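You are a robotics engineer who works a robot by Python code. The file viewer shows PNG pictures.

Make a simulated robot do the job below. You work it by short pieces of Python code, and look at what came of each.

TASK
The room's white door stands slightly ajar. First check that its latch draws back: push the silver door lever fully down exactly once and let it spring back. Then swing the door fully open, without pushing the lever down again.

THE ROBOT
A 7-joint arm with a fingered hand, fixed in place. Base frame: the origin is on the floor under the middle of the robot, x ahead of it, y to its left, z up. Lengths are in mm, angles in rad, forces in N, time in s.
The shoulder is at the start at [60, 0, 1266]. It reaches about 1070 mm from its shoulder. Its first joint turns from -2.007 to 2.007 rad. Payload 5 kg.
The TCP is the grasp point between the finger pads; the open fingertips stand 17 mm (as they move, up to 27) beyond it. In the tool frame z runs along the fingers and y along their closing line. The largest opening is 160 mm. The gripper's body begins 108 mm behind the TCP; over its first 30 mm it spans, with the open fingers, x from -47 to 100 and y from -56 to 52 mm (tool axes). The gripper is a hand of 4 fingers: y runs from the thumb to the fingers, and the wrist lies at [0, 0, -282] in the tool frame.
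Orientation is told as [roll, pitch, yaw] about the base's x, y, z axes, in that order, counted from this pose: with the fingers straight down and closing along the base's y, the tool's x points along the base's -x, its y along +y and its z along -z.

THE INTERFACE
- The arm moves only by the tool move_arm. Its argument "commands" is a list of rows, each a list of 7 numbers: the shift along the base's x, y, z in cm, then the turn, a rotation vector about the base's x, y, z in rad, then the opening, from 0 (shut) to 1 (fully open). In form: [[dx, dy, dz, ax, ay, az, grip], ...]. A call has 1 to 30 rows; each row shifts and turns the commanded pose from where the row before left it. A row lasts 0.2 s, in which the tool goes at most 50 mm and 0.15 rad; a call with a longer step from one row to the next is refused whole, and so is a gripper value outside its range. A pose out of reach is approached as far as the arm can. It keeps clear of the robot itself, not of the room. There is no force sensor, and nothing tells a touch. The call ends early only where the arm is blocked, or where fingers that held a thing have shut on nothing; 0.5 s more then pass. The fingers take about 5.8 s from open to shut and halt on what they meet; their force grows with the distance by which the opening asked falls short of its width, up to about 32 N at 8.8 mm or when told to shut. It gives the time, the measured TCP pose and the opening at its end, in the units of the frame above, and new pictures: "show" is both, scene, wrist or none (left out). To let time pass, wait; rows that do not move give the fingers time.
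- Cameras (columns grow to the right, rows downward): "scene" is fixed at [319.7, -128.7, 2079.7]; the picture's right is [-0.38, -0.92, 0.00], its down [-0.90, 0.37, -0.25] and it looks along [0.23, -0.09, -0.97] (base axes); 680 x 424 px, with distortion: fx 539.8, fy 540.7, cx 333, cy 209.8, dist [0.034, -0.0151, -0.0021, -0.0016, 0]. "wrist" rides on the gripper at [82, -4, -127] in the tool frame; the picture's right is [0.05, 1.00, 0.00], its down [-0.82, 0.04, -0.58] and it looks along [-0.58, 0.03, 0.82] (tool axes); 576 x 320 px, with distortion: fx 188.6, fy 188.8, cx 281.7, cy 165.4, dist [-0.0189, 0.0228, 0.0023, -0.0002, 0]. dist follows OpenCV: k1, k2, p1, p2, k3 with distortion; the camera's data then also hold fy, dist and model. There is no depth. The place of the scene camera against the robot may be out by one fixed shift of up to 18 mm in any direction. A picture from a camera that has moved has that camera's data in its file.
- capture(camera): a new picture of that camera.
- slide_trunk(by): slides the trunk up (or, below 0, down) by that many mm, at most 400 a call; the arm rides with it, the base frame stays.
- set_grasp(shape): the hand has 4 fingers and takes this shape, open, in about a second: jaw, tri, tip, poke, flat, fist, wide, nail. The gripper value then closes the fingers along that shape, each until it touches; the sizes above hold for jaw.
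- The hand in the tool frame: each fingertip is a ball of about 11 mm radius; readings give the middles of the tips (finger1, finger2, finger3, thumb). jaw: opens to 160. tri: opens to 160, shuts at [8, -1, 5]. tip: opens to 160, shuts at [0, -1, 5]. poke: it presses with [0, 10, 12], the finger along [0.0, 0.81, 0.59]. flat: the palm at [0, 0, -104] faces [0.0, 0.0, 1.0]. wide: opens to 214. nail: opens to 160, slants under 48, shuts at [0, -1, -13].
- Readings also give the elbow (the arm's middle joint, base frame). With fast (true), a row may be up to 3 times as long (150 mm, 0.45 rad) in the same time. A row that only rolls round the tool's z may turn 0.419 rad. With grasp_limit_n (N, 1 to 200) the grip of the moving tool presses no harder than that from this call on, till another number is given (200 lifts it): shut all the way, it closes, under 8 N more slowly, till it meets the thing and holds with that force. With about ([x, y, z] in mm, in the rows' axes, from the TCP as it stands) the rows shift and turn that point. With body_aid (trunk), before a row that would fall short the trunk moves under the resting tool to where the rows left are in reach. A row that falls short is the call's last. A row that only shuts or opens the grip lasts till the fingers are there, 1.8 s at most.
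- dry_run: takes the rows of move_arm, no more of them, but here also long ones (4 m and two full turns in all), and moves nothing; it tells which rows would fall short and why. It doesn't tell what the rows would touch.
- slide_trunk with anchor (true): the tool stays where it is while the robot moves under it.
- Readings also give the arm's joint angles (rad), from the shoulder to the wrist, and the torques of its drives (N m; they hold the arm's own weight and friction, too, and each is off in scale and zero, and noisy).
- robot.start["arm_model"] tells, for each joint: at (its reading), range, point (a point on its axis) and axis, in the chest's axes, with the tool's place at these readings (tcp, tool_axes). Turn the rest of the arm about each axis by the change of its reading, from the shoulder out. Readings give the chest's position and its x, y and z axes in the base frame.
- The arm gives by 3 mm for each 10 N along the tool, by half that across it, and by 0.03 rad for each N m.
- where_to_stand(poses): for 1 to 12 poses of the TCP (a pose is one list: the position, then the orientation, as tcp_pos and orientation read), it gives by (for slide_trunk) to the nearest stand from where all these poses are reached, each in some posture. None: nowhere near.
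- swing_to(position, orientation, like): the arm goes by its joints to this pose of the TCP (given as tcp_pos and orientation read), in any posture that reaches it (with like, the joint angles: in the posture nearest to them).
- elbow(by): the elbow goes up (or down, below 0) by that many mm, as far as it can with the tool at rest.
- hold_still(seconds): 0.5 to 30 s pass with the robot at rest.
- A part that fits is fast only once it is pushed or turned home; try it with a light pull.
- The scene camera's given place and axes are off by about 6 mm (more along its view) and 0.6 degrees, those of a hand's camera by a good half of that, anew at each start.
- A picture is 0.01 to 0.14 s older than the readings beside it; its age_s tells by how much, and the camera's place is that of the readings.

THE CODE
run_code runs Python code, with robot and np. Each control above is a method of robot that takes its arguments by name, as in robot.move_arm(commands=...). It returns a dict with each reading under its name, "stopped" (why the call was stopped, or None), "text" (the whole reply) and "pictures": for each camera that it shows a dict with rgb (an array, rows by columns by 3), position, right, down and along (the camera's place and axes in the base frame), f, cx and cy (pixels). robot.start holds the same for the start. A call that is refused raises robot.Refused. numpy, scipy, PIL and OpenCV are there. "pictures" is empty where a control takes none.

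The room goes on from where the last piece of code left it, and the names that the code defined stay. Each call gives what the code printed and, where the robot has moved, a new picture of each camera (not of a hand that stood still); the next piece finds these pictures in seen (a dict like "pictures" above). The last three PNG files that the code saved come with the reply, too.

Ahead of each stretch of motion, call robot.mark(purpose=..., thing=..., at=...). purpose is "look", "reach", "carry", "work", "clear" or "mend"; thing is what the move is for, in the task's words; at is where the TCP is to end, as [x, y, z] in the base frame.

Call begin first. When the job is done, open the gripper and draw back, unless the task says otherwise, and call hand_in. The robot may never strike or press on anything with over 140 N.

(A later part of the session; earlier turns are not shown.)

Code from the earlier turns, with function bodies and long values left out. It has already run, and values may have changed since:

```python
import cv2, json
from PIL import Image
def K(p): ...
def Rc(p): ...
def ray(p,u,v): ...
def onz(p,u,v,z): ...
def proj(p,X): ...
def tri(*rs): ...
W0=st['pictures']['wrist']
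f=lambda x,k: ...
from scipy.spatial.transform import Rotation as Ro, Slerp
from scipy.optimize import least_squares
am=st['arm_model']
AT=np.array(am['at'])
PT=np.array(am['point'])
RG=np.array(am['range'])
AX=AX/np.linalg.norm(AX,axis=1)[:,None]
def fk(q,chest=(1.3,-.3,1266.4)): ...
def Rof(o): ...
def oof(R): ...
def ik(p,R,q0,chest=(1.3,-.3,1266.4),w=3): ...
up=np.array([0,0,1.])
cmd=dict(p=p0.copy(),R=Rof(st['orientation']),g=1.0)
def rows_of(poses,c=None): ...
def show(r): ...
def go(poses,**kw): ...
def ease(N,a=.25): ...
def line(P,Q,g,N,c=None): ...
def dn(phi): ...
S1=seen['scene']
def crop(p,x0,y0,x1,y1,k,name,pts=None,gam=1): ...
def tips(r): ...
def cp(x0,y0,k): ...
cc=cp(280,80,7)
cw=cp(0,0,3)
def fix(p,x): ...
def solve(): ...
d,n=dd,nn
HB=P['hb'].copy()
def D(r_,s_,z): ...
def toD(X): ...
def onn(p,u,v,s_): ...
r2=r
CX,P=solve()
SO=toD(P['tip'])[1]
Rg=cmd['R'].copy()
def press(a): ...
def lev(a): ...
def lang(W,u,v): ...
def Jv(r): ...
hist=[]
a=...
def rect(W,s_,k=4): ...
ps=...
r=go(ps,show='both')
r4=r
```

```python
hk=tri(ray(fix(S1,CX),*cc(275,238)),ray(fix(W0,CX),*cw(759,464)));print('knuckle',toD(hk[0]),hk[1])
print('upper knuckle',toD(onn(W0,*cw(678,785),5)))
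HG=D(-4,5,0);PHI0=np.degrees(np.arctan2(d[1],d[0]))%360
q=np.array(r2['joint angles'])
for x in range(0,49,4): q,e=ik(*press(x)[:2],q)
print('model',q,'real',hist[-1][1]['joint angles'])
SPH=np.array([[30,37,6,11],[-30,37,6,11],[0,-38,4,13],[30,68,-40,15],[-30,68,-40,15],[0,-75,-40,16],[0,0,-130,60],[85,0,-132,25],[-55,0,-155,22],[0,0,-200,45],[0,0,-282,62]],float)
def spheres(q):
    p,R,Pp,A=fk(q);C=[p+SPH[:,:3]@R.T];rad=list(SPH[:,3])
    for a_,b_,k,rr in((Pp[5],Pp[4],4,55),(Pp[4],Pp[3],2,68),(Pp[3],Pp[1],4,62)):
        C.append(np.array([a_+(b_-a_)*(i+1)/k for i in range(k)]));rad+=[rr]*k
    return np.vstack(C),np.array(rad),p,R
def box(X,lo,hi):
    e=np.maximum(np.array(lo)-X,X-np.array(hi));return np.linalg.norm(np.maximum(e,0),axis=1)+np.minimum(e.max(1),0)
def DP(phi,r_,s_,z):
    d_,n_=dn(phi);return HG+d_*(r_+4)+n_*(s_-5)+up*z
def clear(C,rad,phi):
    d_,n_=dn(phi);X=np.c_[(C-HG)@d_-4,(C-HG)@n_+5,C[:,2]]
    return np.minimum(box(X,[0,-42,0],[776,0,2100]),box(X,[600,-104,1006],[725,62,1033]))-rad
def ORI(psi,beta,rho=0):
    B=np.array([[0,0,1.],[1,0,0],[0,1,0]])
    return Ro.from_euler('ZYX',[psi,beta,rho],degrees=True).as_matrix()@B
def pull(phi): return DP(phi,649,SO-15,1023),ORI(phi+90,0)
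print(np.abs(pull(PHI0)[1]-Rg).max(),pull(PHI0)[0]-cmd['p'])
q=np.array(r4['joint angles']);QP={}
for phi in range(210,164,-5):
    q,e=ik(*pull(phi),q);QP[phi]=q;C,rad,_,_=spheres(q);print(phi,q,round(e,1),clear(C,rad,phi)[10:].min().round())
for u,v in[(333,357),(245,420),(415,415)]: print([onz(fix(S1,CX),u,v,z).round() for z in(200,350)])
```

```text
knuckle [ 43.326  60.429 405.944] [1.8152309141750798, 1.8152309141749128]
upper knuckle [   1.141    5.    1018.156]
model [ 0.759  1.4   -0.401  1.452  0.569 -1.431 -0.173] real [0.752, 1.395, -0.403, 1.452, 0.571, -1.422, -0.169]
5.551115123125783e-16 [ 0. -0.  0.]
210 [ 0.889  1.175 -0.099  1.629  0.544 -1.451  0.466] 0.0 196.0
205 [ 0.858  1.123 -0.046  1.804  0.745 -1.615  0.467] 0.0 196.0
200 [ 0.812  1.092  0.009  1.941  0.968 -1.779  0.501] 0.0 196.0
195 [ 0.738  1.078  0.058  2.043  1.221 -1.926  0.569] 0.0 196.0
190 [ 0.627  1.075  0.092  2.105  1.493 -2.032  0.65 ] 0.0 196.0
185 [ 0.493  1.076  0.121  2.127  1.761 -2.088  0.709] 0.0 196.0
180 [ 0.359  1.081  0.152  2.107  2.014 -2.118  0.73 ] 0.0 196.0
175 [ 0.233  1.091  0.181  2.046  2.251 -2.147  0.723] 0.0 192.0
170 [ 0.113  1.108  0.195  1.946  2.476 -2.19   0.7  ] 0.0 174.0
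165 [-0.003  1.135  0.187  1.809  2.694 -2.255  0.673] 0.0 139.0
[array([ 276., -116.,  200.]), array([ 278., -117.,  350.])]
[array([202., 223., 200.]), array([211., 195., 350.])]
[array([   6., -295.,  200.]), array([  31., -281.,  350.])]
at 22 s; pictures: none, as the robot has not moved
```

```python
import time
KM=[np.array([[0,-a[2],a[1]],[a[2],0,-a[0]],[-a[1],a[0],0]]) for a in AX];K2=[k@k for k in KM]
TC=np.array(am['tcp']);TA=np.array(am['tool_axes']).T;I3=np.eye(3)
def fk(q,chest=(0.5,0,1265.5)):
    R=I3;t=np.array(chest,float);Pp=np.empty((7,3));A=np.empty((7,3))
    for i in range(7):
        Pp[i]=R@PT[i]+t;A[i]=R@AX[i];x=q[i]-AT[i]
        R=R@(I3+np.sin(x)*KM[i]+(1-np.cos(x))*K2[i]);t=Pp[i]-R@PT[i]
    return R@TC+t,R@TA,Pp,A
def body(C,rad):
    z=np.clip(C[:,2],0,1266);return np.linalg.norm(C-np.c_[np.full(len(C),30),np.zeros(len(C)),z],axis=1)-125-rad
def toDP(X,phi):
    d_,n_=dn(phi);return np.array([(X-HG)@d_-4,(X-HG)@n_+5,X[2]])
def angs(R): return Ro.from_matrix(R@np.array([[0,0,1.],[1,0,0],[0,1,0]]).T).as_euler('ZYX',degrees=True)
hin=lambda x:np.maximum(x,0)
def plan(phi,T=12):
    qs=QP[phi];o=phi-185
    wp=[(665,100,1030,-85,0),(800,110,1080,-95,0),(920,0,1130,-80,5),(900,-130,1140,-30,15),(735,-100,1140,35,30)]
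    Q=[qs]
    for w_ in wp: Q.append(ik(DP(phi,*w_[:3]),ORI(w_[3]+o,w_[4]),Q[-1],w=20)[0])
    Q=np.array(Q);X=np.array([np.interp(np.linspace(0,5,T+1)[1:],np.arange(6),Q[:,j]) for j in range(7)]).T
    def res(x):
        Q=np.vstack([qs,x.reshape(T,7)]);o=[];Ps=[fk(qs)[0]]
        for i in range(1,T+1):
            C,rad,p,R=spheres(Q[i]);Ps.append(p);c=clear(C,rad,phi)
            m=np.r_[[35]*3,[45]*3,[60]*(len(c)-6)]*(.5 if i==1 else 1)
            o+=[hin(m-c)/15,hin(15-body(C,rad)[:13])/15,hin(RG[:,0]+.25-Q[i])*10,hin(Q[i]-RG[:,1]+.2)*10]
        e=toDP(C[0],phi);o.append([(e[0]-725)/10,(e[1]+42+11+35)/10,hin(1130-e[2])/10])
        Ps=np.array(Ps)
        o+=[np.diff(Q,axis=0).ravel()*1.5,np.diff(Q,2,axis=0).ravel()*2,np.diff(Ps,axis=0).ravel()/90,np.diff(Ps,2,axis=0).ravel()/70]
        return np.concatenate(o)
    s=least_squares(res,X.ravel(),max_nfev=35);return s.cost,np.vstack([qs,s.x.reshape(T,7)])
PL={}
for phi in (190,180):
    t0=time.time();c_,Q=plan(phi);PL[phi]=Q;print(phi,c_,time.time()-t0)
    for q in Q:
        C,rad,p,R=spheres(q);print(toDP(p,phi).round(),angs(R).round(),q.round(2),clear(C,rad,phi).min().round(),body(C,rad)[:13].min().round(),C[10].round())
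```

```text
190 2.7236525033774384 7.8582377433776855
[ 650.   39. 1022.] [-80.   0.  -0.] [ 0.63  1.07  0.09  2.11  1.49 -2.03  0.65] 9.0 224.0 [ 392. -195. 1022.]
[ 688.   83. 1021.] [-81.   1.   2.] [ 0.58  1.06  0.07  2.25  1.59 -2.1   0.84] 16.0 169.0 [ 349. -157. 1028.]
[ 726.  105. 1021.] [-82.   2.   5.] [ 0.55  1.06  0.03  2.35  1.66 -2.16  1.03] 33.0 129.0 [ 312. -141. 1030.]
[ 763.   96. 1024.] [-83.  -0.   9.] [ 0.57  1.09 -0.03  2.38  1.66 -2.21  1.21] 34.0 111.0 [ 284. -156. 1023.]
[ 793.   70. 1027.] [-81.  -2.  13.] [ 0.62  1.13 -0.13  2.37  1.58 -2.26  1.38] 48.0 101.0 [ 249. -188. 1015.]
[ 818.   41. 1031.] [-76.  -4.  16.] [ 0.68  1.17 -0.25  2.37  1.42 -2.33  1.53] 35.0 98.0 [ 204. -226. 1013.]
[ 837.   11. 1036.] [-68.  -4.  18.] [ 0.76  1.19 -0.38  2.33  1.22 -2.4   1.67] 34.0 112.0 [ 156. -271. 1015.]
[ 843.  -21. 1043.] [-58.  -5.  19.] [ 0.82  1.23 -0.52  2.24  1.   -2.47  1.8 ] 40.0 149.0 [ 111. -326. 1020.]
[ 838.  -51. 1051.] [-46.  -4.  20.] [ 0.88  1.26 -0.65  2.1   0.78 -2.53  1.92] 36.0 207.0 [  74. -392. 1031.]
[ 827.  -77. 1062.] [-32.  -2.  20.] [ 0.92  1.29 -0.76  1.91  0.57 -2.57  2.04] 35.0 261.0 [  47. -468. 1053.]
[ 807.  -95. 1073.] [-17.   4.  19.] [ 0.96  1.32 -0.87  1.69  0.36 -2.6   2.15] 35.0 315.0 [  39. -550. 1091.]
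[ 781. -106. 1085.] [-2. 12. 19.] [ 0.98  1.34 -0.98  1.43  0.17 -2.61  2.25] 39.0 368.0 [  61. -629. 1145.]
[ 749. -108. 1098.] [13. 24. 18.] [ 0.98  1.36 -1.09  1.16 -0.01 -2.61  2.33] 34.0 414.0 [ 117. -691. 1213.]
180 4.49334028247668 8.309839963912964
[ 650.   38. 1022.] [-90.   0.  -0.] [ 0.36  1.08  0.15  2.11  2.01 -2.12  0.73] 9.0 227.0 [ 436.  -76. 1022.]
[ 701.   82. 1019.] [-89.  -1.   0.] [ 0.25  1.11  0.12  2.25  2.14 -2.16  0.94] 16.0 164.0 [ 379.  -33. 1014.]
[ 749.  100. 1019.] [-88.  -3.   1.] [ 0.17  1.16  0.09  2.35  2.23 -2.2   1.15] 32.0 110.0 [ 326.  -15. 1003.]
[ 790.   78. 1015.] [-89.  -7.   4.] [ 0.19  1.25  0.01  2.37  2.24 -2.22  1.33] 35.0 77.0 [291. -38. 983.]
[ 824.   38. 1011.] [-88. -10.   5.] [ 0.25  1.34 -0.09  2.37  2.18 -2.26  1.49] 34.0 50.0 [253. -81. 964.]
[ 848.  -12. 1009.] [-83. -11.   4.] [ 0.33  1.42 -0.23  2.37  2.03 -2.32  1.61] 34.0 34.0 [ 206. -133.  956.]
[ 853.  -59. 1011.] [-73.  -9.  -2.] [ 0.41  1.47 -0.41  2.37  1.81 -2.43  1.69] 37.0 39.0 [ 153. -189.  967.]
[ 850.  -97. 1021.] [-62.  -4.  -8.] [ 0.49  1.47 -0.61  2.38  1.52 -2.54  1.74] 45.0 69.0 [ 106. -244. 1003.]
[ 838. -120. 1044.] [-53.   2.  -7.] [ 0.56  1.39 -0.79  2.39  1.17 -2.6   1.76] 45.0 110.0 [  77. -293. 1055.]
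[ 821. -126. 1079.] [-44.   6.  -0.] [ 0.6   1.24 -0.91  2.38  0.79 -2.57  1.78] 46.0 142.0 [  64. -327. 1110.]
[ 800. -123. 1120.] [-35.   8.   9.] [ 0.66  1.08 -0.97  2.34  0.41 -2.51  1.8 ] 46.0 174.0 [  56. -361. 1159.]
[ 774. -120. 1157.] [-20.  10.  13.] [ 0.74  0.96 -0.99  2.19  0.02 -2.47  1.81] 45.0 211.0 [  50. -424. 1204.]
[ 744. -112. 1191.] [-0. 15. 12.] [ 0.8   0.88 -0.96  1.93 -0.35 -2.45  1.82] 38.0 271.0 [  70. -509. 1262.]
at 22 s; pictures: none, as the robot has not moved
```

```python
def ikn(p,R,q,it=4):
    q=q.copy()
    for _ in range(it):
        a,b,Pp,A=fk(q);e=np.r_[(p-a)/1000,Ro.from_matrix(R@b.T).as_rotvec()*.3]
        J=np.r_[np.cross(A,(a-Pp)/1000).T,A.T*.3]
        q+=J.T@np.linalg.solve(J@J.T+1e-5*np.eye(6),e)
    return q
def plan2(phi,j3,zmin=1130):
    o=phi-185;qs=ikn(DP(phi,655,85,1023),ORI(phi+90,0),QP[phi])
    qb=ik(DP(phi,735,-110,1140),ORI(25+o,30),np.array([1.5,.8,0,1.6,-1,-2,1.5]),w=20)[0]
    def paths(x):
        q=qs;Q=[]
        for s_ in (1/3,2/3,1):
            q=ikn(DP(phi,655+x[0]*100*s_,85+x[1]*100*s_,1023+x[2]*100*s_),ORI(phi+90+x[3]*50*s_,x[4]*50*s_),q,3);Q.append(q)
        return np.array(Q+[q+(x[5:]-q)*s_ for s_ in np.linspace(0,1,13)[1:]])
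    def res(x):
        Q=paths(x);o=[];Ps=[fk(qs)[0]]
        for i,q in enumerate(Q):
            C,rad,p,R=spheres(q);Ps.append(p);c=clear(C,rad,phi)
            m=np.r_[[35]*3,[45]*3,[65]*(len(c)-6)]*(.5 if i==0 else 1)
            o+=[hin(m-c)/10,hin(40-body(C,rad)[:13])/15,hin(RG[:,0]+[.2,.2,.3,.3,.4,.6,.4]-q)*10,hin(q-RG[:,1]+.2)*10]
        e=toDP(C[0],phi);o.append([(e[0]-725)/10,(e[1]+42+11+35)/10,hin(zmin-e[2])/10,hin(j3-q[2])*10])
        Ps=np.array(Ps)
        o+=[np.diff(np.vstack([qs,Q]),axis=0).ravel()*1.5,np.diff(Ps,axis=0).ravel()/70]
        return np.concatenate(o)
    s=least_squares(res,np.r_[1.4,.2,.3,0,0,qb],max_nfev=60);return s.cost,s.x,paths(s.x)
P2={}
for phi in (190,185,180):
    c_,x,Q=plan2(phi,0.0);P2[phi]=(x,Q);print(phi,c_,x)
    for q in Q:
        C,rad,p,R=spheres(q);print(toDP(p,phi).round(),angs(R).round(),q.round(2),clear(C,rad,phi).min().round(),body(C,rad)[:13].min().round(),C[10].round())
    print(clear(C,rad,phi).round())
```

```text
190 7.272779827831836 [ 2.946 -1.353  0.3    0.77   0.165  1.472  1.011 -0.037  0.876 -0.827
 -2.263  2.116]
[ 753.   40. 1033.] [-67.   3.   0.] [ 0.77  1.02 -0.14  2.39  1.08 -2.16  0.95] 15.0 117.0 [ 229. -229. 1047.]
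[ 851.   -5. 1043.] [-54.   6.   0.] [ 0.98  1.04 -0.47  2.34  0.47 -2.2   1.11] 33.0 140.0 [  86. -322. 1070.]
[ 950.  -50. 1053.] [-41.   8.   0.] [ 1.19  1.11 -0.7   2.05  0.05 -2.26  1.31] 132.0 232.0 [ -48. -427. 1094.]
[ 916.  -68. 1065.] [-35.   5.   4.] [ 1.21  1.1  -0.64  1.95 -0.02 -2.26  1.38] 103.0 256.0 [ -33. -463. 1092.]
[ 884.  -82. 1081.] [-28.   3.   7.] [ 1.23  1.09 -0.59  1.85 -0.09 -2.26  1.45] 78.0 279.0 [ -16. -497. 1094.]
[ 854.  -94. 1101.] [-22.  -0.   9.] [ 1.26  1.08 -0.53  1.76 -0.17 -2.26  1.51] 59.0 302.0 [   1. -531. 1101.]
[ 827. -103. 1123.] [-16.  -2.  10.] [ 1.28  1.08 -0.48  1.66 -0.24 -2.26  1.58] 45.0 323.0 [  20. -563. 1112.]
[ 803. -110. 1147.] [-10.  -4.  11.] [ 1.31  1.07 -0.42  1.56 -0.31 -2.26  1.65] 39.0 344.0 [  38. -594. 1128.]
[ 783. -114. 1173.] [-5. -5. 11.] [ 1.33  1.06 -0.37  1.46 -0.39 -2.26  1.71] 40.0 363.0 [  56. -622. 1148.]
[ 766. -118. 1200.] [ 0. -6. 10.] [ 1.35  1.05 -0.31  1.36 -0.46 -2.26  1.78] 42.0 380.0 [  73. -649. 1173.]
[ 752. -120. 1228.] [ 5. -5.  9.] [ 1.38  1.04 -0.26  1.27 -0.53 -2.26  1.85] 43.0 396.0 [  88. -672. 1202.]
[ 742. -121. 1257.] [10. -5.  8.] [ 1.4   1.04 -0.2   1.17 -0.61 -2.26  1.91] 43.0 410.0 [ 101. -692. 1235.]
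[ 735. -121. 1286.] [13. -3.  7.] [ 1.42  1.03 -0.15  1.07 -0.68 -2.26  1.98] 42.0 423.0 [ 111. -709. 1271.]
[ 731. -121. 1316.] [16. -1.  5.] [ 1.45  1.02 -0.09  0.97 -0.75 -2.26  2.05] 41.0 434.0 [ 118. -723. 1311.]
[ 731. -121. 1345.] [18.  2.  3.] [ 1.47  1.01 -0.04  0.88 -0.83 -2.26  2.12] 39.0 444.0 [ 121. -732. 1353.]
[ 39.  99.  63.  44. 103.  65.  68.  73. 163. 142. 201. 179. 165. 160.
 170. 186. 227. 299. 373. 451. 531.]
185 10.691555881771288 [ 3.64  -1.775 -0.784  0.655  0.413  1.51   0.857 -0.029  1.541 -1.261
 -1.735  1.414]
[776.  26. 997.] [-74.   7.   0.] [ 0.63  1.1  -0.11  2.45  1.35 -2.16  1.06] 9.0 79.0 [ 234. -170. 1031.]
[898. -33. 971.] [-63.  14.   0.] [ 0.88  1.21 -0.51  2.42  0.72 -2.24  1.25] 77.0 80.0 [  72. -264. 1038.]
[1019.  -92.  945.] [-52.  21.   0.] [ 1.11  1.37 -0.82  2.11  0.26 -2.27  1.41] 85.0 199.0 [ -82. -369. 1044.]
[985. -98. 941.] [-47.  20.   6.] [ 1.15  1.33 -0.75  2.06  0.14 -2.23  1.41] 92.0 212.0 [ -69. -388. 1036.]
[ 951. -103.  944.] [-41.  18.  12.] [ 1.18  1.28 -0.69  2.01  0.01 -2.18  1.41] 100.0 225.0 [ -55. -408. 1033.]
[ 917. -107.  953.] [-35.  16.  16.] [ 1.21  1.24 -0.62  1.97 -0.12 -2.14  1.41] 109.0 239.0 [ -39. -429. 1033.]
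[ 886. -111.  966.] [-29.  15.  19.] [ 1.25  1.2  -0.56  1.92 -0.25 -2.09  1.41] 97.0 253.0 [ -24. -450. 1037.]
[ 856. -113.  983.] [-24.  13.  21.] [ 1.28  1.16 -0.49  1.87 -0.37 -2.05  1.41] 78.0 267.0 [  -8. -473. 1045.]
[ 829. -115. 1004.] [-19.  11.  22.] [ 1.31  1.11 -0.42  1.83 -0.5  -2.    1.41] 63.0 281.0 [   8. -495. 1058.]
[ 806. -116. 1027.] [-13.  10.  22.] [ 1.34  1.07 -0.36  1.78 -0.63 -1.96  1.41] 53.0 295.0 [  24. -518. 1076.]
[ 786. -116. 1051.] [-8.  9. 20.] [ 1.38  1.03 -0.29  1.73 -0.75 -1.91  1.41] 47.0 308.0 [  38. -540. 1098.]
[ 771. -116. 1076.] [-4. 10. 18.] [ 1.41  0.98 -0.23  1.68 -0.88 -1.87  1.41] 33.0 320.0 [  52. -561. 1124.]
[ 758. -116. 1102.] [ 0. 11. 15.] [ 1.44  0.94 -0.16  1.64 -1.01 -1.82  1.41] 35.0 330.0 [  64. -581. 1154.]
[ 750. -117. 1127.] [ 4. 13. 12.] [ 1.48  0.9  -0.09  1.59 -1.13 -1.78  1.41] 42.0 340.0 [  76. -598. 1189.]
[ 744. -119. 1152.] [ 7. 15.  8.] [ 1.51  0.86 -0.03  1.54 -1.26 -1.73  1.41] 41.0 349.0 [  85. -613. 1227.]
[ 41. 100.  59.  42. 101.  58.  64.  71. 158. 137. 193. 185. 179. 176.
 179. 182. 209. 268. 329. 396. 467.]
180 15.93858935441546 [ 2.636  0.56  -2.548 -0.757  1.881  1.516  0.999 -0.026  1.578 -1.136
 -1.935  0.974]
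[743. 104. 938.] [-103.   31.   -0.] [ 0.69  0.99  0.49  2.32  1.93 -1.73  0.57] 19.0 179.0 [ 396.  -58. 1085.]
[831. 122. 853.] [-115.   63.    0.] [ 1.26  1.02  0.64  2.45  1.53 -1.23  0.33] 62.0 131.0 [ 311. -157. 1104.]
[919. 141. 768.] [ 52.  86. 180.] [ 1.79  1.12  0.47  2.39  1.11 -0.53 -0.12] 90.0 100.0 [ 155. -271. 1050.]
[935.  55. 764.] [-89.  81.  32.] [ 1.77  1.11  0.43  2.32  0.93 -0.64 -0.02] 68.0 134.0 [ 150. -298. 1042.]
[942. -32. 775.] [-90.  68.  25.] [ 1.74  1.1   0.38  2.25  0.74 -0.76  0.07] 64.0 157.0 [ 144. -325. 1037.]
[ 938. -114.  802.] [-86.  56.  22.] [ 1.72  1.09  0.34  2.19  0.55 -0.88  0.16] 63.0 181.0 [ 138. -352. 1034.]
[ 921. -186.  841.] [-80.  43.  20.] [ 1.7   1.08  0.3   2.12  0.36 -1.    0.25] 71.0 206.0 [ 131. -380. 1034.]
[ 894. -242.  891.] [-73.  31.  17.] [ 1.68  1.07  0.26  2.05  0.18 -1.11  0.34] 81.0 229.0 [ 123. -407. 1036.]
[ 859. -279.  944.] [-65.  20.  14.] [ 1.65  1.06  0.22  1.98 -0.01 -1.23  0.43] 87.0 246.0 [ 116. -435. 1041.]
[ 820. -294.  996.] [-55.  11.  10.] [ 1.63  1.05  0.18  1.92 -0.2  -1.35  0.52] 81.0 263.0 [ 108. -463. 1049.]
[ 781. -288. 1040.] [-44.   4.   5.] [ 1.61  1.04  0.14  1.85 -0.39 -1.47  0.61] 76.0 280.0 [ 102. -490. 1060.]
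[ 748. -263. 1074.] [-31.  -0.  -1.] [ 1.58  1.03  0.1   1.78 -0.57 -1.58  0.7 ] 67.0 296.0 [  95. -516. 1074.]
[ 726. -226. 1095.] [-17.  -1.  -6.] [ 1.56  1.02  0.06  1.71 -0.76 -1.7   0.79] 59.0 312.0 [  90. -542. 1090.]
[ 720. -180. 1103.] [ -2.   1. -10.] [ 1.54  1.01  0.02  1.65 -0.95 -1.82  0.88] 63.0 327.0 [  85. -567. 1109.]
[ 731. -134. 1100.] [ 12.   6. -12.] [ 1.52  1.   -0.03  1.58 -1.14 -1.94  0.97] 35.0 341.0 [  81. -590. 1131.]
[ 43. 100.  35.  42.  99.  58.  84.  85. 178. 156. 212. 201. 188. 179.
 175. 163. 169. 211. 267. 333. 407.]
at 22 s; pictures: none, as the robot has not moved
```

```python
from scipy.interpolate import BSpline
def spl(CP,t):
    k=3;m=len(CP);kn=np.r_[[0]*k,np.linspace(0,1,m-k+1),[1]*k];return BSpline(kn,np.array(CP),k)(t)
def pose_of(phi,w_): return DP(phi,*w_[:3]),ORI(*w_[3:])
F1=np.array([30,36.5,6.5])
def push(phi,z,psi,beta,rho=0,s_=-53,r_=730):
    R=ORI(psi,beta,rho);return DP(phi,r_,s_,z)-R@F1,R
SC=np.array([100,100,100,40,40,40.])
def plan3(phi,zp,T=18):
    o=phi-185;w0=np.array([649,SO-15,1023,phi+90,0,0]);w1=w0+[0,70,0,0,0,0]
    X0=np.array([[820,120,(1023+zp)/2,-95+o,35,0],[930,0,zp,-80+o,45,0],[880,-160,zp,-30+o,35,0],[745,-115,zp,15+o,25,0]])/SC
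    def paths(x):
        CP=np.vstack([w0,w1,x[:24].reshape(4,6)*SC]);q=QP[phi];Q=[];ph=[]
        for w_ in spl(CP,np.linspace(0,1,T+1)[1:]): q=ikn(*pose_of(phi,w_),q,2);Q.append(q);ph.append(phi)
        for s_ in np.linspace(0,1,9):
            a_=phi+(130-phi)*s_;an=CP[-1,3:]+(x[24:]*40-CP[-1,3:])*s_
            q=ikn(*push(a_,zp,*an),q,2);Q.append(q);ph.append(a_)
        return CP,np.array(Q),ph
    def res(x):
        CP,Q,ph=paths(x);o=[];Ps=[fk(QP[phi])[0]]
        for i,q in enumerate(Q):
            C,rad,p,R=spheres(q);Ps.append(p);c=clear(C,rad,ph[i])
            m=np.r_[[35]*3,[42]*3,[60]*5,[90]*10]*(.3 if i==0 else 1)
            if i>=T: m=np.r_[[-5]*3,[8]*3,[35]*5,[90]*10]
            o+=[hin(m-c)/8,hin(50-body(C,rad)[:13])/15,hin(RG[:,0]+[.2,.2,.3,.3,.4,.55,.4]-q)*10,hin(q-RG[:,1]+.17)*10]
            if i==T-1: e=toDP(C[0],phi);o.append((e-[730,-88,zp])/5)
        Ps=np.array(Ps);QQ=np.vstack([QP[phi],Q])
        o+=[np.diff(QQ,axis=0).ravel()*2,np.diff(Ps,axis=0).ravel()/60,CP[:,5]/40,x[26:],np.diff(CP[:,3:],axis=0).ravel()/100]
        return np.concatenate(o)
    s=least_squares(res,np.r_[X0.ravel(),1,.5,0],max_nfev=40);return s.cost,s.x,paths(s.x)
P3={}
for phi in (185,180):
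  for zp in (880,1150):
    c_,x,(CP,Q,ph)=plan3(phi,zp);P3[phi,zp]=(x,CP,Q);print(phi,zp,c_,x[24:]*40)
    for q,a_ in list(zip(Q,ph))[1::2]:
        C,rad,p,R=spheres(q);c=clear(C,rad,a_);print(round(a_),toDP(p,a_).round(),angs(R).round(),q.round(2),c.min().round(),c[11:].min().round(),body(C,rad)[:13].min().round())
```

```text
185 880 14729823.527872063 [  -8.564  378.829 -115.638]
185 [ 671.   93. 1018.] [-136.    5.   -0.] [ 0.37  1.17  0.1   1.53  2.78 -2.2   0.42] 11.0 199.0 355.0
185 [ 909.  927. 1628.] [ 19.  43. -23.] [-2.93  0.73 -2.1  -5.09 12.11 -4.34 -0.35] 467.0 467.0 379.0
185 [ 496.  616. 1376.] [50.  6. 50.] [-83.87  -0.13  76.26  16.78  20.93 -26.25  14.67] 356.0 370.0 125.0
185 [ 775.  640. 1027.] [  2.  48. -23.] [-86.52   5.82  81.49  16.34  20.37 -30.66  21.11] 467.0 467.0 -18.0
185 [1012.  543.  981.] [ -15.   56. -136.] [-84.32   0.58  78.55  16.45   9.01 -30.55  25.63] 467.0 467.0 -132.0
185 [ 948.  766. 1279.] [  88.   -3. -162.] [-76.22  -0.79  90.38  15.92  16.79 -30.16  19.63] 453.0 453.0 -149.0
185 [ 827.  952. 1098.] [ 12. -66.  28.] [-40.02  40.37  51.54  11.46 -56.02  42.01 -43.79] 467.0 467.0 154.0
185 [1357.  961. 1470.] [ 64.  -9. 125.] [-44.05  41.96  57.1    1.66 -43.34  26.46 -35.28] 467.0 467.0 294.0
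185 [ 321.  847. 1468.] [ 75. -52. -81.] [-56.6   57.75  54.17  24.1  -47.73  36.02 -44.38] 377.0 377.0 375.0
178 [ 911.  829. 1666.] [-86. -77. -22.] [-55.62  61.88  58.34  20.62 -48.03  41.4  -45.34] 386.0 386.0 304.0
164 [1111.  162. 1491.] [133. -73.  47.] [-57.59  60.58  57.28  22.37 -40.97  32.83 -38.77] 230.0 249.0 -122.0
151 [1022. -246. 1060.] [ -45.   74. -145.] [-59.63  62.    54.04  22.43 -40.61  33.06 -36.66] -25.0 -25.0 -103.0
137 [ 908. -422.  980.] [-31.  65. -49.] [-62.02  58.06  55.7   22.08 -37.63  35.1  -31.56] 300.0 338.0 -168.0
185 1150 10499099.46211416 [75.482 15.029  8.182]
185 [ 670.   93. 1038.] [-136.    5.   -0.] [ 0.37  1.13  0.1   1.55  2.78 -2.21  0.41] 18.0 206.0 355.0
185 [ 861. 1254. 1507.] [ 47. -24. 108.] [ 49.09  20.24 -32.89  80.53 -19.68  39.44   2.79] 467.0 467.0 324.0
185 [1359.   17. 1323.] [-128.    7.   -6.] [ 58.89   0.04 -37.43  33.88 -22.03  63.8  -22.48] 388.0 394.0 121.0
185 [1084.  500. 1036.] [-126.   62.  -31.] [ 59.6   -1.13 -39.08  34.46 -26.26  63.91 -20.9 ] 444.0 444.0 -121.0
185 [404. 497. 780.] [ 21.  46. 104.] [ 50.1    7.69 -28.48  36.1  -15.98  55.72 -22.73] 319.0 339.0 225.0
185 [1139.  254. 1958.] [-36. -72.   2.] [ 46.61   6.09 -21.8   36.17 -15.47  61.13 -22.71] 369.0 450.0 234.0
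185 [1245.  611. 1425.] [-105.  -29.   24.] [ 45.97   4.72 -23.5   35.82 -17.81  61.15 -22.67] 467.0 467.0 101.0
185 [1052.  357. 1025.] [-118.   72.  -74.] [ 60.82  25.58 -19.43  34.92  21.12  63.47 -25.65] 359.0 467.0 -123.0
185 [1453.  136. 1536.] [-104.    4.   65.] [ 58.06  18.56 -26.27  20.87  20.15  57.43 -19.91] 467.0 467.0 226.0
178 [ 742.   20. 1165.] [61. -2.  5.] [ 54.74  17.85 -34.54  20.34  18.42  59.42 -22.72] -27.0 87.0 310.0
164 [ 709.  -70. 1111.] [58.  7.  8.] [ 54.28  17.88 -35.02  20.63  18.82  59.22 -22.79] -1.0 8.0 249.0
151 [ 705.  -64. 1111.] [65. 10.  8.] [ 53.77  17.97 -35.21  20.96  19.12  59.07 -22.77] -3.0 25.0 184.0
137 [ 701.  -57. 1112.] [72. 13.  8.] [ 53.23  17.93 -35.35  20.96  19.47  59.07 -22.57] -23.0 62.0 237.0
180 880 576119.7980289152 [40. 20.  0.]
180 [ 671.   92. 1017.] [-141.    5.   -0.] [ 0.26  1.19  0.06  1.49  3.   -2.27  0.47] 9.0 195.0 324.0
180 [ 788. -338. 1386.] [-122.  -25.  136.] [ 0.92  7.33 -3.19 11.52  0.49  1.75 10.34] -73.0 -73.0 363.0
180 [1192.  406.  814.] [ 127.   84. -124.] [  1.06  20.96  -6.94   9.04 -12.45  16.78  -4.51] 91.0 91.0 -94.0
180 [1397.  300. 1297.] [-180.    6.   33.] [  9.28  18.38  -5.69   9.26 -11.44  11.53   0.63] 333.0 333.0 -60.0
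180 [885.  78. 902.] [-86.  43.   0.] [  9.55  17.76  -3.56   9.   -11.78  11.41   1.21] 81.0 229.0 8.0
180 [899. -20. 892.] [-75.  41.   0.] [  9.82  17.62  -3.77   8.86 -12.12  11.11   1.27] 75.0 141.0 47.0
180 [892. -81. 884.] [-56.  39.   0.] [ 10.03  17.5   -3.92   8.67 -12.36  10.79   1.29] 65.0 65.0 111.0
180 [ 846. -124.  881.] [-29.  33.   0.] [ 10.21  17.41  -4.     8.35 -12.56  10.47   1.28] 13.0 13.0 215.0
180 [ 745. -115.  880.] [10. 25.  0.] [ 10.33  17.32  -3.98   7.81 -12.8   10.2    1.33] -8.0 -8.0 324.0
174 [739. -88. 849.] [14. 24.  0.] [ 10.22  17.3   -3.92   8.06 -12.75  10.1    1.16] -52.0 -52.0 241.0
161 [726. -89. 849.] [21. 23.  0.] [ 10.    17.32  -3.81   8.37 -12.69  10.02   0.96] -35.0 -35.0 137.0
149 [714. -85. 849.] [29. 22.  0.] [  9.7   17.36  -3.63   8.53 -12.57  10.08   0.82] 0.0 0.0 93.0
136 [704. -77. 848.] [36. 21. -0.] [  9.35  17.45  -3.51   8.49 -12.47  10.32   0.8 ] 0.0 35.0 116.0
180 1150 2251501.6700644623 [ 66.751 -18.549  43.102]
180 [ 671.   92. 1037.] [-141.    5.    0.] [ 0.26  1.14  0.05  1.51  3.01 -2.28  0.47] 17.0 201.0 324.0
180 [1626.  590.  562.] [121.  33. -14.] [  6.08  -2.68 -21.54  12.02  -8.08 -11.65  32.8 ] 407.0 407.0 159.0
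180 [1312. -170.  581.] [-90.  57. -34.] [ -0.66  -1.94 -24.59  11.69 -11.79 -18.9   38.31] 407.0 407.0 243.0
180 [ 775.  471. 1145.] [  16.   25. -136.] [ -3.57   1.57 -28.63   9.63 -29.19 -12.94  26.7 ] 347.0 407.0 -151.0
180 [972. 297. 660.] [-81.  22.  73.] [ 18.51 -14.92 -34.91   8.15 -24.12  14.92   2.61] 330.0 407.0 -117.0
180 [1084.  760. 1305.] [91. -2.  4.] [ 17.86 -16.73 -38.81   9.89 -27.55  16.46  -1.34] 407.0 407.0 -97.0
180 [1152.  660.  947.] [150.  61. 159.] [  6.71 -13.93 -32.52  10.17 -22.43  -1.78   4.06] 407.0 407.0 0.0
180 [ 853.  -68. 1133.] [-30.  39.   4.] [  5.93 -13.3  -33.2    8.68 -24.52   0.15   4.54] 31.0 260.0 143.0
180 [ 768. -111. 1136.] [ 7. 21. 19.] [  5.48 -13.62 -33.52   8.11 -24.92   0.97   4.33] 39.0 243.0 285.0
174 [ 743.  -73. 1108.] [15. 16. 22.] [  5.55 -13.69 -33.5    8.36 -24.9    0.89   4.23] 0.0 234.0 225.0
161 [ 731.  -68. 1105.] [29.  6. 28.] [  5.51 -13.82 -33.54   8.58 -24.93   0.9    4.16] 0.0 259.0 144.0
149 [ 727.  -57. 1103.] [44. -4. 34.] [  5.23 -14.06 -33.59   8.67 -24.87   0.76   4.16] -9.0 250.0 130.0
136 [ 732.  -49. 1103.] [ 59. -14.  40.] [  4.75 -14.34 -33.52   8.48 -24.8    0.71   4.21] -19.0 221.0 172.0
at 22 s; pictures: none, as the robot has not moved
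```

```python
def plan3(phi,zp,T=20):
    o=phi-185;w0=np.array([649,SO-15,1023,phi-270,0,0]);w1=w0+[0,70,0,0,0,0]
    X0=np.array([[820,120,(1023+zp)/2,-95+o,35,0],[930,0,zp,-80+o,40,0],[880,-160,zp,-30+o,35,0],[750,-115,zp,5+o,25,0]])/SC
    def paths(x):
        CP=np.vstack([w0,w1,x[:24].reshape(4,6)*SC]);q=QP[phi];Q=[];ph=[]
        for w_ in spl(CP,np.linspace(0,1,T+1)[1:]): q=ikn(*pose_of(phi,w_),q,2);Q.append(q);ph.append(phi)
        for s_ in np.linspace(0,1,10):
            a_=phi+(130-phi)*s_;an=CP[-1,3:]+(x[24:]*40-CP[-1,3:])*s_
            q=ikn(*push(a_,zp,*an),q,2);Q.append(q);ph.append(a_)
        return CP,np.array(Q),ph
    def res(x):
        CP,Q,ph=paths(x);o=[];Ps=[fk(QP[phi])[0]]
        for i,q in enumerate(Q):
            C,rad,p,R=spheres(q);Ps.append(p);c=clear(C,rad,ph[i])
            m=np.r_[[35]*3,[42]*3,[60]*5,[90]*10]*(.1 if i==0 else 1)
            if i>=T: m=np.r_[[-5]*3,[8]*3,[35]*5,[90]*10]
            o+=[hin(m-c)/8,hin(50-body(C,rad)[:13])/15,hin(RG[:,0]+[.2,.2,.3,.3,.4,.55,.4]-q)*10,hin(q-RG[:,1]+.17)*10,[hin(q[5]+.6)*10]]
            if i==T-1: e=toDP(C[0],phi);o.append((e-[730,-88,zp])/5)
        Ps=np.array(Ps);QQ=np.vstack([QP[phi],Q])
        o+=[np.diff(QQ,axis=0).ravel()*2,np.diff(Ps,axis=0).ravel()/60,CP[:,5]/40,x[26:],np.diff(CP[:,3:],axis=0).ravel()/100]
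        return np.concatenate(o)
    s=least_squares(res,np.r_[X0.ravel(),1,.5,0],max_nfev=40);return s.cost,s.x,paths(s.x)
P3={}
for phi in (185,180):
  for zp in (880,1150):
    c_,x,(CP,Q,ph)=plan3(phi,zp);P3[phi,zp]=(x,CP,Q);print(phi,zp,c_,x[24:]*40)
    for q,a_ in list(zip(Q,ph))[1::2]:
        C,rad,p,R=spheres(q);c=clear(C,rad,a_);print(round(a_),toDP(p,a_).round(),angs(R).round(),q.round(2),c.min().round(),c[11:].min().round(),body(C,rad)[:13].min().round())
```

```text
185 880 15.765805384677394 [35.215 -6.367 -1.014]
185 [ 658.  104. 1021.] [-87.   2.   0.] [ 0.38  1.05  0.17  2.2   1.96 -2.11  0.77] 31.0 262.0 200.0
185 [ 681.  162. 1013.] [-93.   8.   1.] [ 0.33  1.01  0.27  2.25  2.13 -2.05  0.77] 75.0 284.0 192.0
185 [718. 191. 993.] [-99.  16.   2.] [ 0.38  0.99  0.35  2.31  2.18 -1.94  0.78] 96.0 274.0 167.0
185 [763. 173. 957.] [-101.   23.    3.] [ 0.53  1.01  0.37  2.38  2.01 -1.83  0.8 ] 75.0 227.0 145.0
185 [809. 114. 911.] [-99.  28.   4.] [ 0.75  1.07  0.28  2.41  1.63 -1.74  0.8 ] 62.0 157.0 114.0
185 [844.  39. 871.] [-90.  32.   6.] [ 0.99  1.13  0.14  2.38  1.13 -1.66  0.73] 35.0 101.0 100.0
185 [857. -29. 848.] [-73.  32.   9.] [ 1.16  1.15 -0.04  2.28  0.53 -1.55  0.68] 42.0 96.0 118.0
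185 [843. -76. 846.] [-48.  30.  13.] [ 1.25  1.18 -0.21  2.09 -0.12 -1.48  0.77] 44.0 113.0 183.0
185 [ 806. -102.  850.] [-20.  26.  16.] [ 1.31  1.27 -0.3   1.75 -0.67 -1.55  1.01] 42.0 122.0 280.0
185 [ 752. -106.  841.] [ 6. 21. 18.] [ 1.35  1.46 -0.27  1.26 -1.   -1.74  1.3 ] 36.0 118.0 359.0
179 [746. -75. 841.] [ 9. 18. 16.] [ 1.32  1.39 -0.26  1.59 -0.97 -1.82  1.03] 0.0 95.0 284.0
167 [733. -79. 840.] [16. 12. 12.] [ 1.25  1.42 -0.22  1.87 -0.93 -1.93  0.68] 0.0 113.0 165.0
154 [719. -78. 841.] [22.  6.  7.] [ 1.1   1.52 -0.11  2.02 -0.86 -1.96  0.37] 0.0 171.0 97.0
142 [707. -70. 842.] [29. -0.  3.] [ 0.89  1.64  0.1   2.01 -0.75 -1.92  0.16] 0.0 203.0 67.0
130 [700. -58. 844.] [35. -6. -1.] [ 0.64  1.71  0.32  1.8  -0.68 -1.8   0.09] -5.0 217.0 148.0
185 1150 24.502028808132533 [71.044 25.519 43.533]
185 [ 661.  101. 1032.] [-91.   6.   2.] [ 0.43  0.99  0.23  2.2   1.97 -2.04  0.69] 27.0 253.0 215.0
185 [ 693.  151. 1057.] [-104.   18.    6.] [ 0.51  0.79  0.41  2.24  2.21 -1.88  0.55] 76.0 260.0 220.0
185 [ 736.  172. 1095.] [-117.   31.    9.] [ 0.7   0.55  0.56  2.29  2.39 -1.68  0.38] 109.0 269.0 206.0
185 [ 781.  149. 1141.] [-121.   38.   11.] [ 0.95  0.31  0.64  2.35  2.42 -1.49  0.1 ] 100.0 278.0 188.0
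185 [ 821.   90. 1185.] [-115.   39.   11.] [ 1.17  0.1   0.64  2.4   2.25 -1.22 -0.26] 55.0 248.0 170.0
185 [ 848.   17. 1216.] [-99.  34.   9.] [ 1.33 -0.02  0.52  2.48  1.74 -0.82 -0.5 ] 41.0 225.0 146.0
185 [ 855.  -48. 1219.] [-75.  27.   6.] [ 1.49  0.02  0.31  2.53  0.38 -0.59  0.12] 43.0 216.0 126.0
185 [ 840.  -92. 1192.] [-46.  20.   4.] [ 1.72  0.32  0.2   2.35 -0.67 -0.99  0.7 ] 44.0 219.0 164.0
185 [ 804. -113. 1151.] [-16.  16.   7.] [ 1.8   0.67  0.22  1.95 -1.23 -1.29  1.04] 42.0 228.0 260.0
185 [ 750. -107. 1110.] [ 8. 19. 17.] [ 1.7   0.9   0.24  1.57 -1.57 -1.49  1.48] 35.0 194.0 342.0
179 [ 746.  -74. 1110.] [15. 20. 20.] [ 1.72  0.76  0.23  1.87 -1.6  -1.5   1.37] 0.0 191.0 280.0
167 [ 739.  -76. 1109.] [29. 21. 26.] [ 1.65  0.61  0.24  2.17 -1.69 -1.48  1.3 ] 0.0 194.0 190.0
154 [ 733.  -77. 1109.] [43. 23. 32.] [ 1.48  0.52  0.33  2.4  -1.71 -1.35  1.25] 0.0 226.0 137.0
142 [ 727.  -78. 1109.] [57. 24. 38.] [ 1.2   0.52  0.51  2.43 -1.63 -1.15  1.32] 0.0 252.0 164.0
130 [ 719.  -77. 1110.] [71. 26. 44.] [ 0.85  0.66  0.62  2.15 -1.72 -0.99  1.61] -7.0 231.0 241.0
180 880 17.583897886304356 [47.23  19.221  6.179]
180 [ 647.  103. 1028.] [-92.   9.  -0.] [ 0.35  0.98  0.31  2.17  2.13 -2.05  0.63] 31.0 224.0 233.0
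180 [ 650.  162. 1031.] [-97.  30.  -0.] [ 0.55  0.8   0.62  2.22  2.18 -1.8   0.35] 67.0 192.0 226.0
180 [ 669.  199. 1015.] [-102.   53.   -1.] [ 0.88  0.7   0.89  2.29  2.19 -1.45  0.07] 87.0 149.0 208.0
180 [714. 197. 964.] [-105.   69.    0.] [ 1.2   0.75  0.98  2.4   2.01 -1.14 -0.07] 64.0 111.0 176.0
180 [776. 159. 890.] [-105.   76.    1.] [ 1.4   0.91  0.83  2.46  1.63 -0.99 -0.09] 65.0 87.0 154.0
180 [832.  97. 821.] [-99.  71.   4.] [ 1.49  1.08  0.62  2.43  1.22 -1.05 -0.01] 41.0 94.0 130.0
180 [861.  23. 787.] [-86.  55.   8.] [ 1.53  1.24  0.44  2.39  0.83 -1.36  0.18] 46.0 117.0 94.0
180 [850. -47. 796.] [-65.  33.  13.] [ 1.6   1.38  0.23  2.28  0.3  -1.7   0.34] 38.0 168.0 66.0
180 [811. -97. 823.] [-36.  17.  16.] [ 1.6   1.39  0.02  1.99 -0.4  -1.68  0.59] 41.0 192.0 147.0
180 [ 752. -106.  841.] [ 1. 21. 18.] [ 1.41  1.35 -0.17  1.59 -1.03 -1.62  1.02] 35.0 127.0 302.0
174 [747. -75. 842.] [ 6. 21. 16.] [ 1.36  1.31 -0.18  1.83 -1.02 -1.66  0.8 ] 0.0 108.0 227.0
163 [736. -81. 842.] [16. 20. 14.] [ 1.23  1.32 -0.18  2.05 -1.01 -1.68  0.52] 0.0 125.0 138.0
152 [724. -82. 843.] [27. 20. 11.] [ 1.03  1.34 -0.09  2.2  -0.94 -1.62  0.28] 0.0 178.0 98.0
141 [711. -78. 844.] [37. 20.  9.] [ 0.78  1.35  0.07  2.21 -0.82 -1.49  0.15] 0.0 185.0 105.0
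130 [702. -69. 845.] [47. 19.  6.] [ 0.52  1.33  0.22  2.02 -0.8  -1.3   0.19] -5.0 181.0 194.0
180 1150 23.303998471931546 [70.631 24.004 43.478]
180 [ 673.   99. 1033.] [-99.   7.   2.] [ 0.31  0.98  0.26  2.15  2.24 -2.06  0.7 ] 26.0 233.0 230.0
180 [ 735.  145. 1058.] [-118.   21.    7.] [ 0.44  0.76  0.42  2.2   2.52 -1.87  0.61] 70.0 219.0 207.0
180 [ 820.  156. 1089.] [-138.   36.   14.] [ 0.7   0.48  0.51  2.32  2.69 -1.62  0.51] 114.0 212.0 152.0
180 [ 912.  115. 1119.] [-150.   43.   18.] [ 0.99  0.23  0.47  2.43  2.69 -1.43  0.32] 64.0 175.0 128.0
180 [ 990.   32. 1141.] [-150.   40.   21.] [ 1.18  0.19  0.33  2.43  2.45 -1.33  0.16] 78.0 115.0 151.0
180 [1032.  -67. 1151.] [-140.   31.   21.] [ 1.27  0.28  0.24  2.4   2.01 -1.27  0.17] 52.0 90.0 164.0
180 [1014. -156. 1145.] [-119.   18.   19.] [ 1.3   0.44  0.15  2.42  1.39 -1.35  0.42] 73.0 99.0 156.0
180 [ 936. -209. 1127.] [-87.   6.  14.] [ 1.38  0.66  0.03  2.41  0.67 -1.67  0.73] 66.0 138.0 154.0
180 [ 831. -204. 1111.] [-44.   2.  10.] [ 1.46  0.82 -0.14  2.18 -0.21 -1.83  0.92] 67.0 165.0 207.0
180 [ 739. -117. 1113.] [10. 11.  6.] [ 1.36  0.9  -0.24  1.71 -1.02 -1.99  1.28] 33.0 129.0 317.0
174 [ 735.  -81. 1111.] [17. 13. 10.] [ 1.27  0.79 -0.3   1.97 -1.1  -2.01  1.18] 0.0 109.0 251.0
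163 [ 730.  -78. 1109.] [31. 15. 18.] [ 1.07  0.67 -0.36  2.23 -1.25 -1.94  1.13] 0.0 87.0 165.0
152 [ 727.  -76. 1108.] [44. 18. 27.] [ 0.81  0.57 -0.32  2.42 -1.31 -1.76  1.14] 0.0 128.0 133.0
141 [ 724.  -76. 1108.] [57. 21. 35.] [ 0.53  0.51 -0.15  2.41 -1.27 -1.55  1.29] 0.0 204.0 171.0
130 [ 720.  -77. 1109.] [71. 24. 43.] [ 0.3   0.58 -0.01  2.16 -1.32 -1.39  1.6 ] -7.0 215.0 241.0
at 22 s; pictures: none, as the robot has not moved
```

```python
robot.mark(purpose='reach',thing='silver door lever',at=[float(x) for x in cmd['p']])
r=go([(cmd['p'].copy(),cmd['R'].copy(),0.0)],show='both');r5=r
Image.fromarray(rect(r['pictures']['wrist'],SO)).save('a.png')
```

```text
stopped None
time 24.7
tcp_pos [525.4, -720.7, 1021.8]
orientation [1.573, -0.001, -2.562]
grip_width 0.4
fingertips [[29.8, 6.2, 6.1], [-0.2, 9.6, 6.7], [-29.9, 8.3, 5.9], [-0.1, -10.8, 3.9]]
joint angles [0.904, 1.222, -0.131, 1.496, 0.426, -1.347, 0.482]
joint torques [-1.81, -45.96, -0.11, -10.24, 0.05, -1.23, -0.06]
elbow [289.0, -299.9, 1360.8]
chest position [0.6, 0.3, 1265.5]
err [ 0.003  0.312 -1.2  ] [-0.002 -0.     0.001]
at 25 s; pictures: scene, wrist, a.png
```

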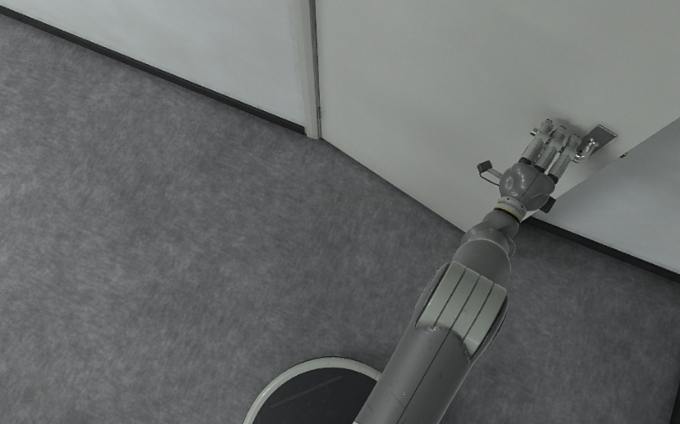

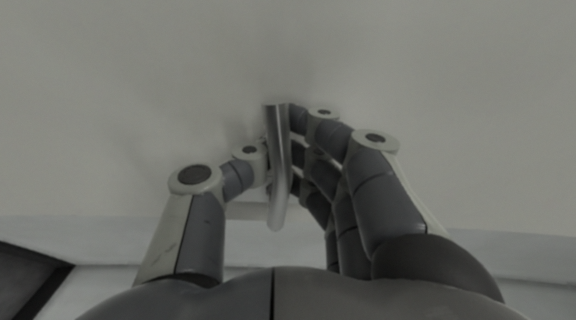

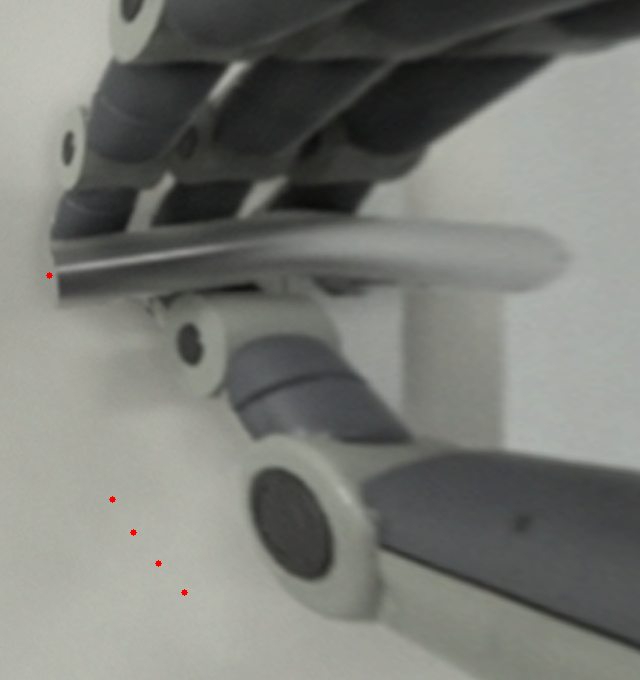

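```python
ps=[]
for i,s_ in enumerate(ease(26,.3)):
    p_,R_=pull(PHI0+(185-PHI0)*s_);ps.append((p_+up*2*min(1,(i+1)/2),R_,0.0))
t=robot.dry_run(commands=rows_of(ps))['text'];print(t)
if t.startswith('every'):
    robot.mark(purpose='work',thing='white door',at=[float(x) for x in ps[-1][0]])
    r=go(ps,show='both');r6=r
    def doorpts(phi): return np.array([DP(phi,x,0,8) for x in np.linspace(0,775,12)]+[DP(phi,775,0,z) for z in np.linspace(8,1600,17)]+[DP(phi,*toD(P[k])) for k in('pl','pr','tip','key')])
    crop(fix(r['pictures']['scene'],CX),0,0,680,424,2.5,'a.png',doorpts(185.4),1.3)
    crop(fix(r['pictures']['wrist'],CX),0,0,576,320,2.5,'b.png',doorpts(185.4)[18:],1.3)
```

```text
every row is in reach
fingertips at the last pose, as now bent (base frame): [[468.0, -419.0, 1031.0], [438.0, -423.0, 1034.0], [408.0, -424.0, 1033.0], [438.0, -420.0, 1014.0]]
stopped None
time 30.4
tcp_pos [437.8, -415.5, 1025.5]
orientation [1.572, 0.003, -3.057]
grip_width 0.4
fingertips [[29.3, -4.5, 0.3], [0.6, 12.7, 8.4], [-29.7, -4.7, 0.5], [-0.2, -3.9, 1.2]]
joint angles [0.548, 1.077, 0.175, 2.126, 1.77, -2.149, 0.714]
joint torques [-1.79, -35.68, 1.63, -1.21, -0.33, -0.98, -0.04]
elbow [369.9, -180.9, 1413.3]
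chest position [0.6, 0.4, 1265.5]
err [0.943 0.171 0.5  ] [-0.001 -0.003 -0.003]
at 30 s; pictures: scene, wrist, a.png, b.png
```

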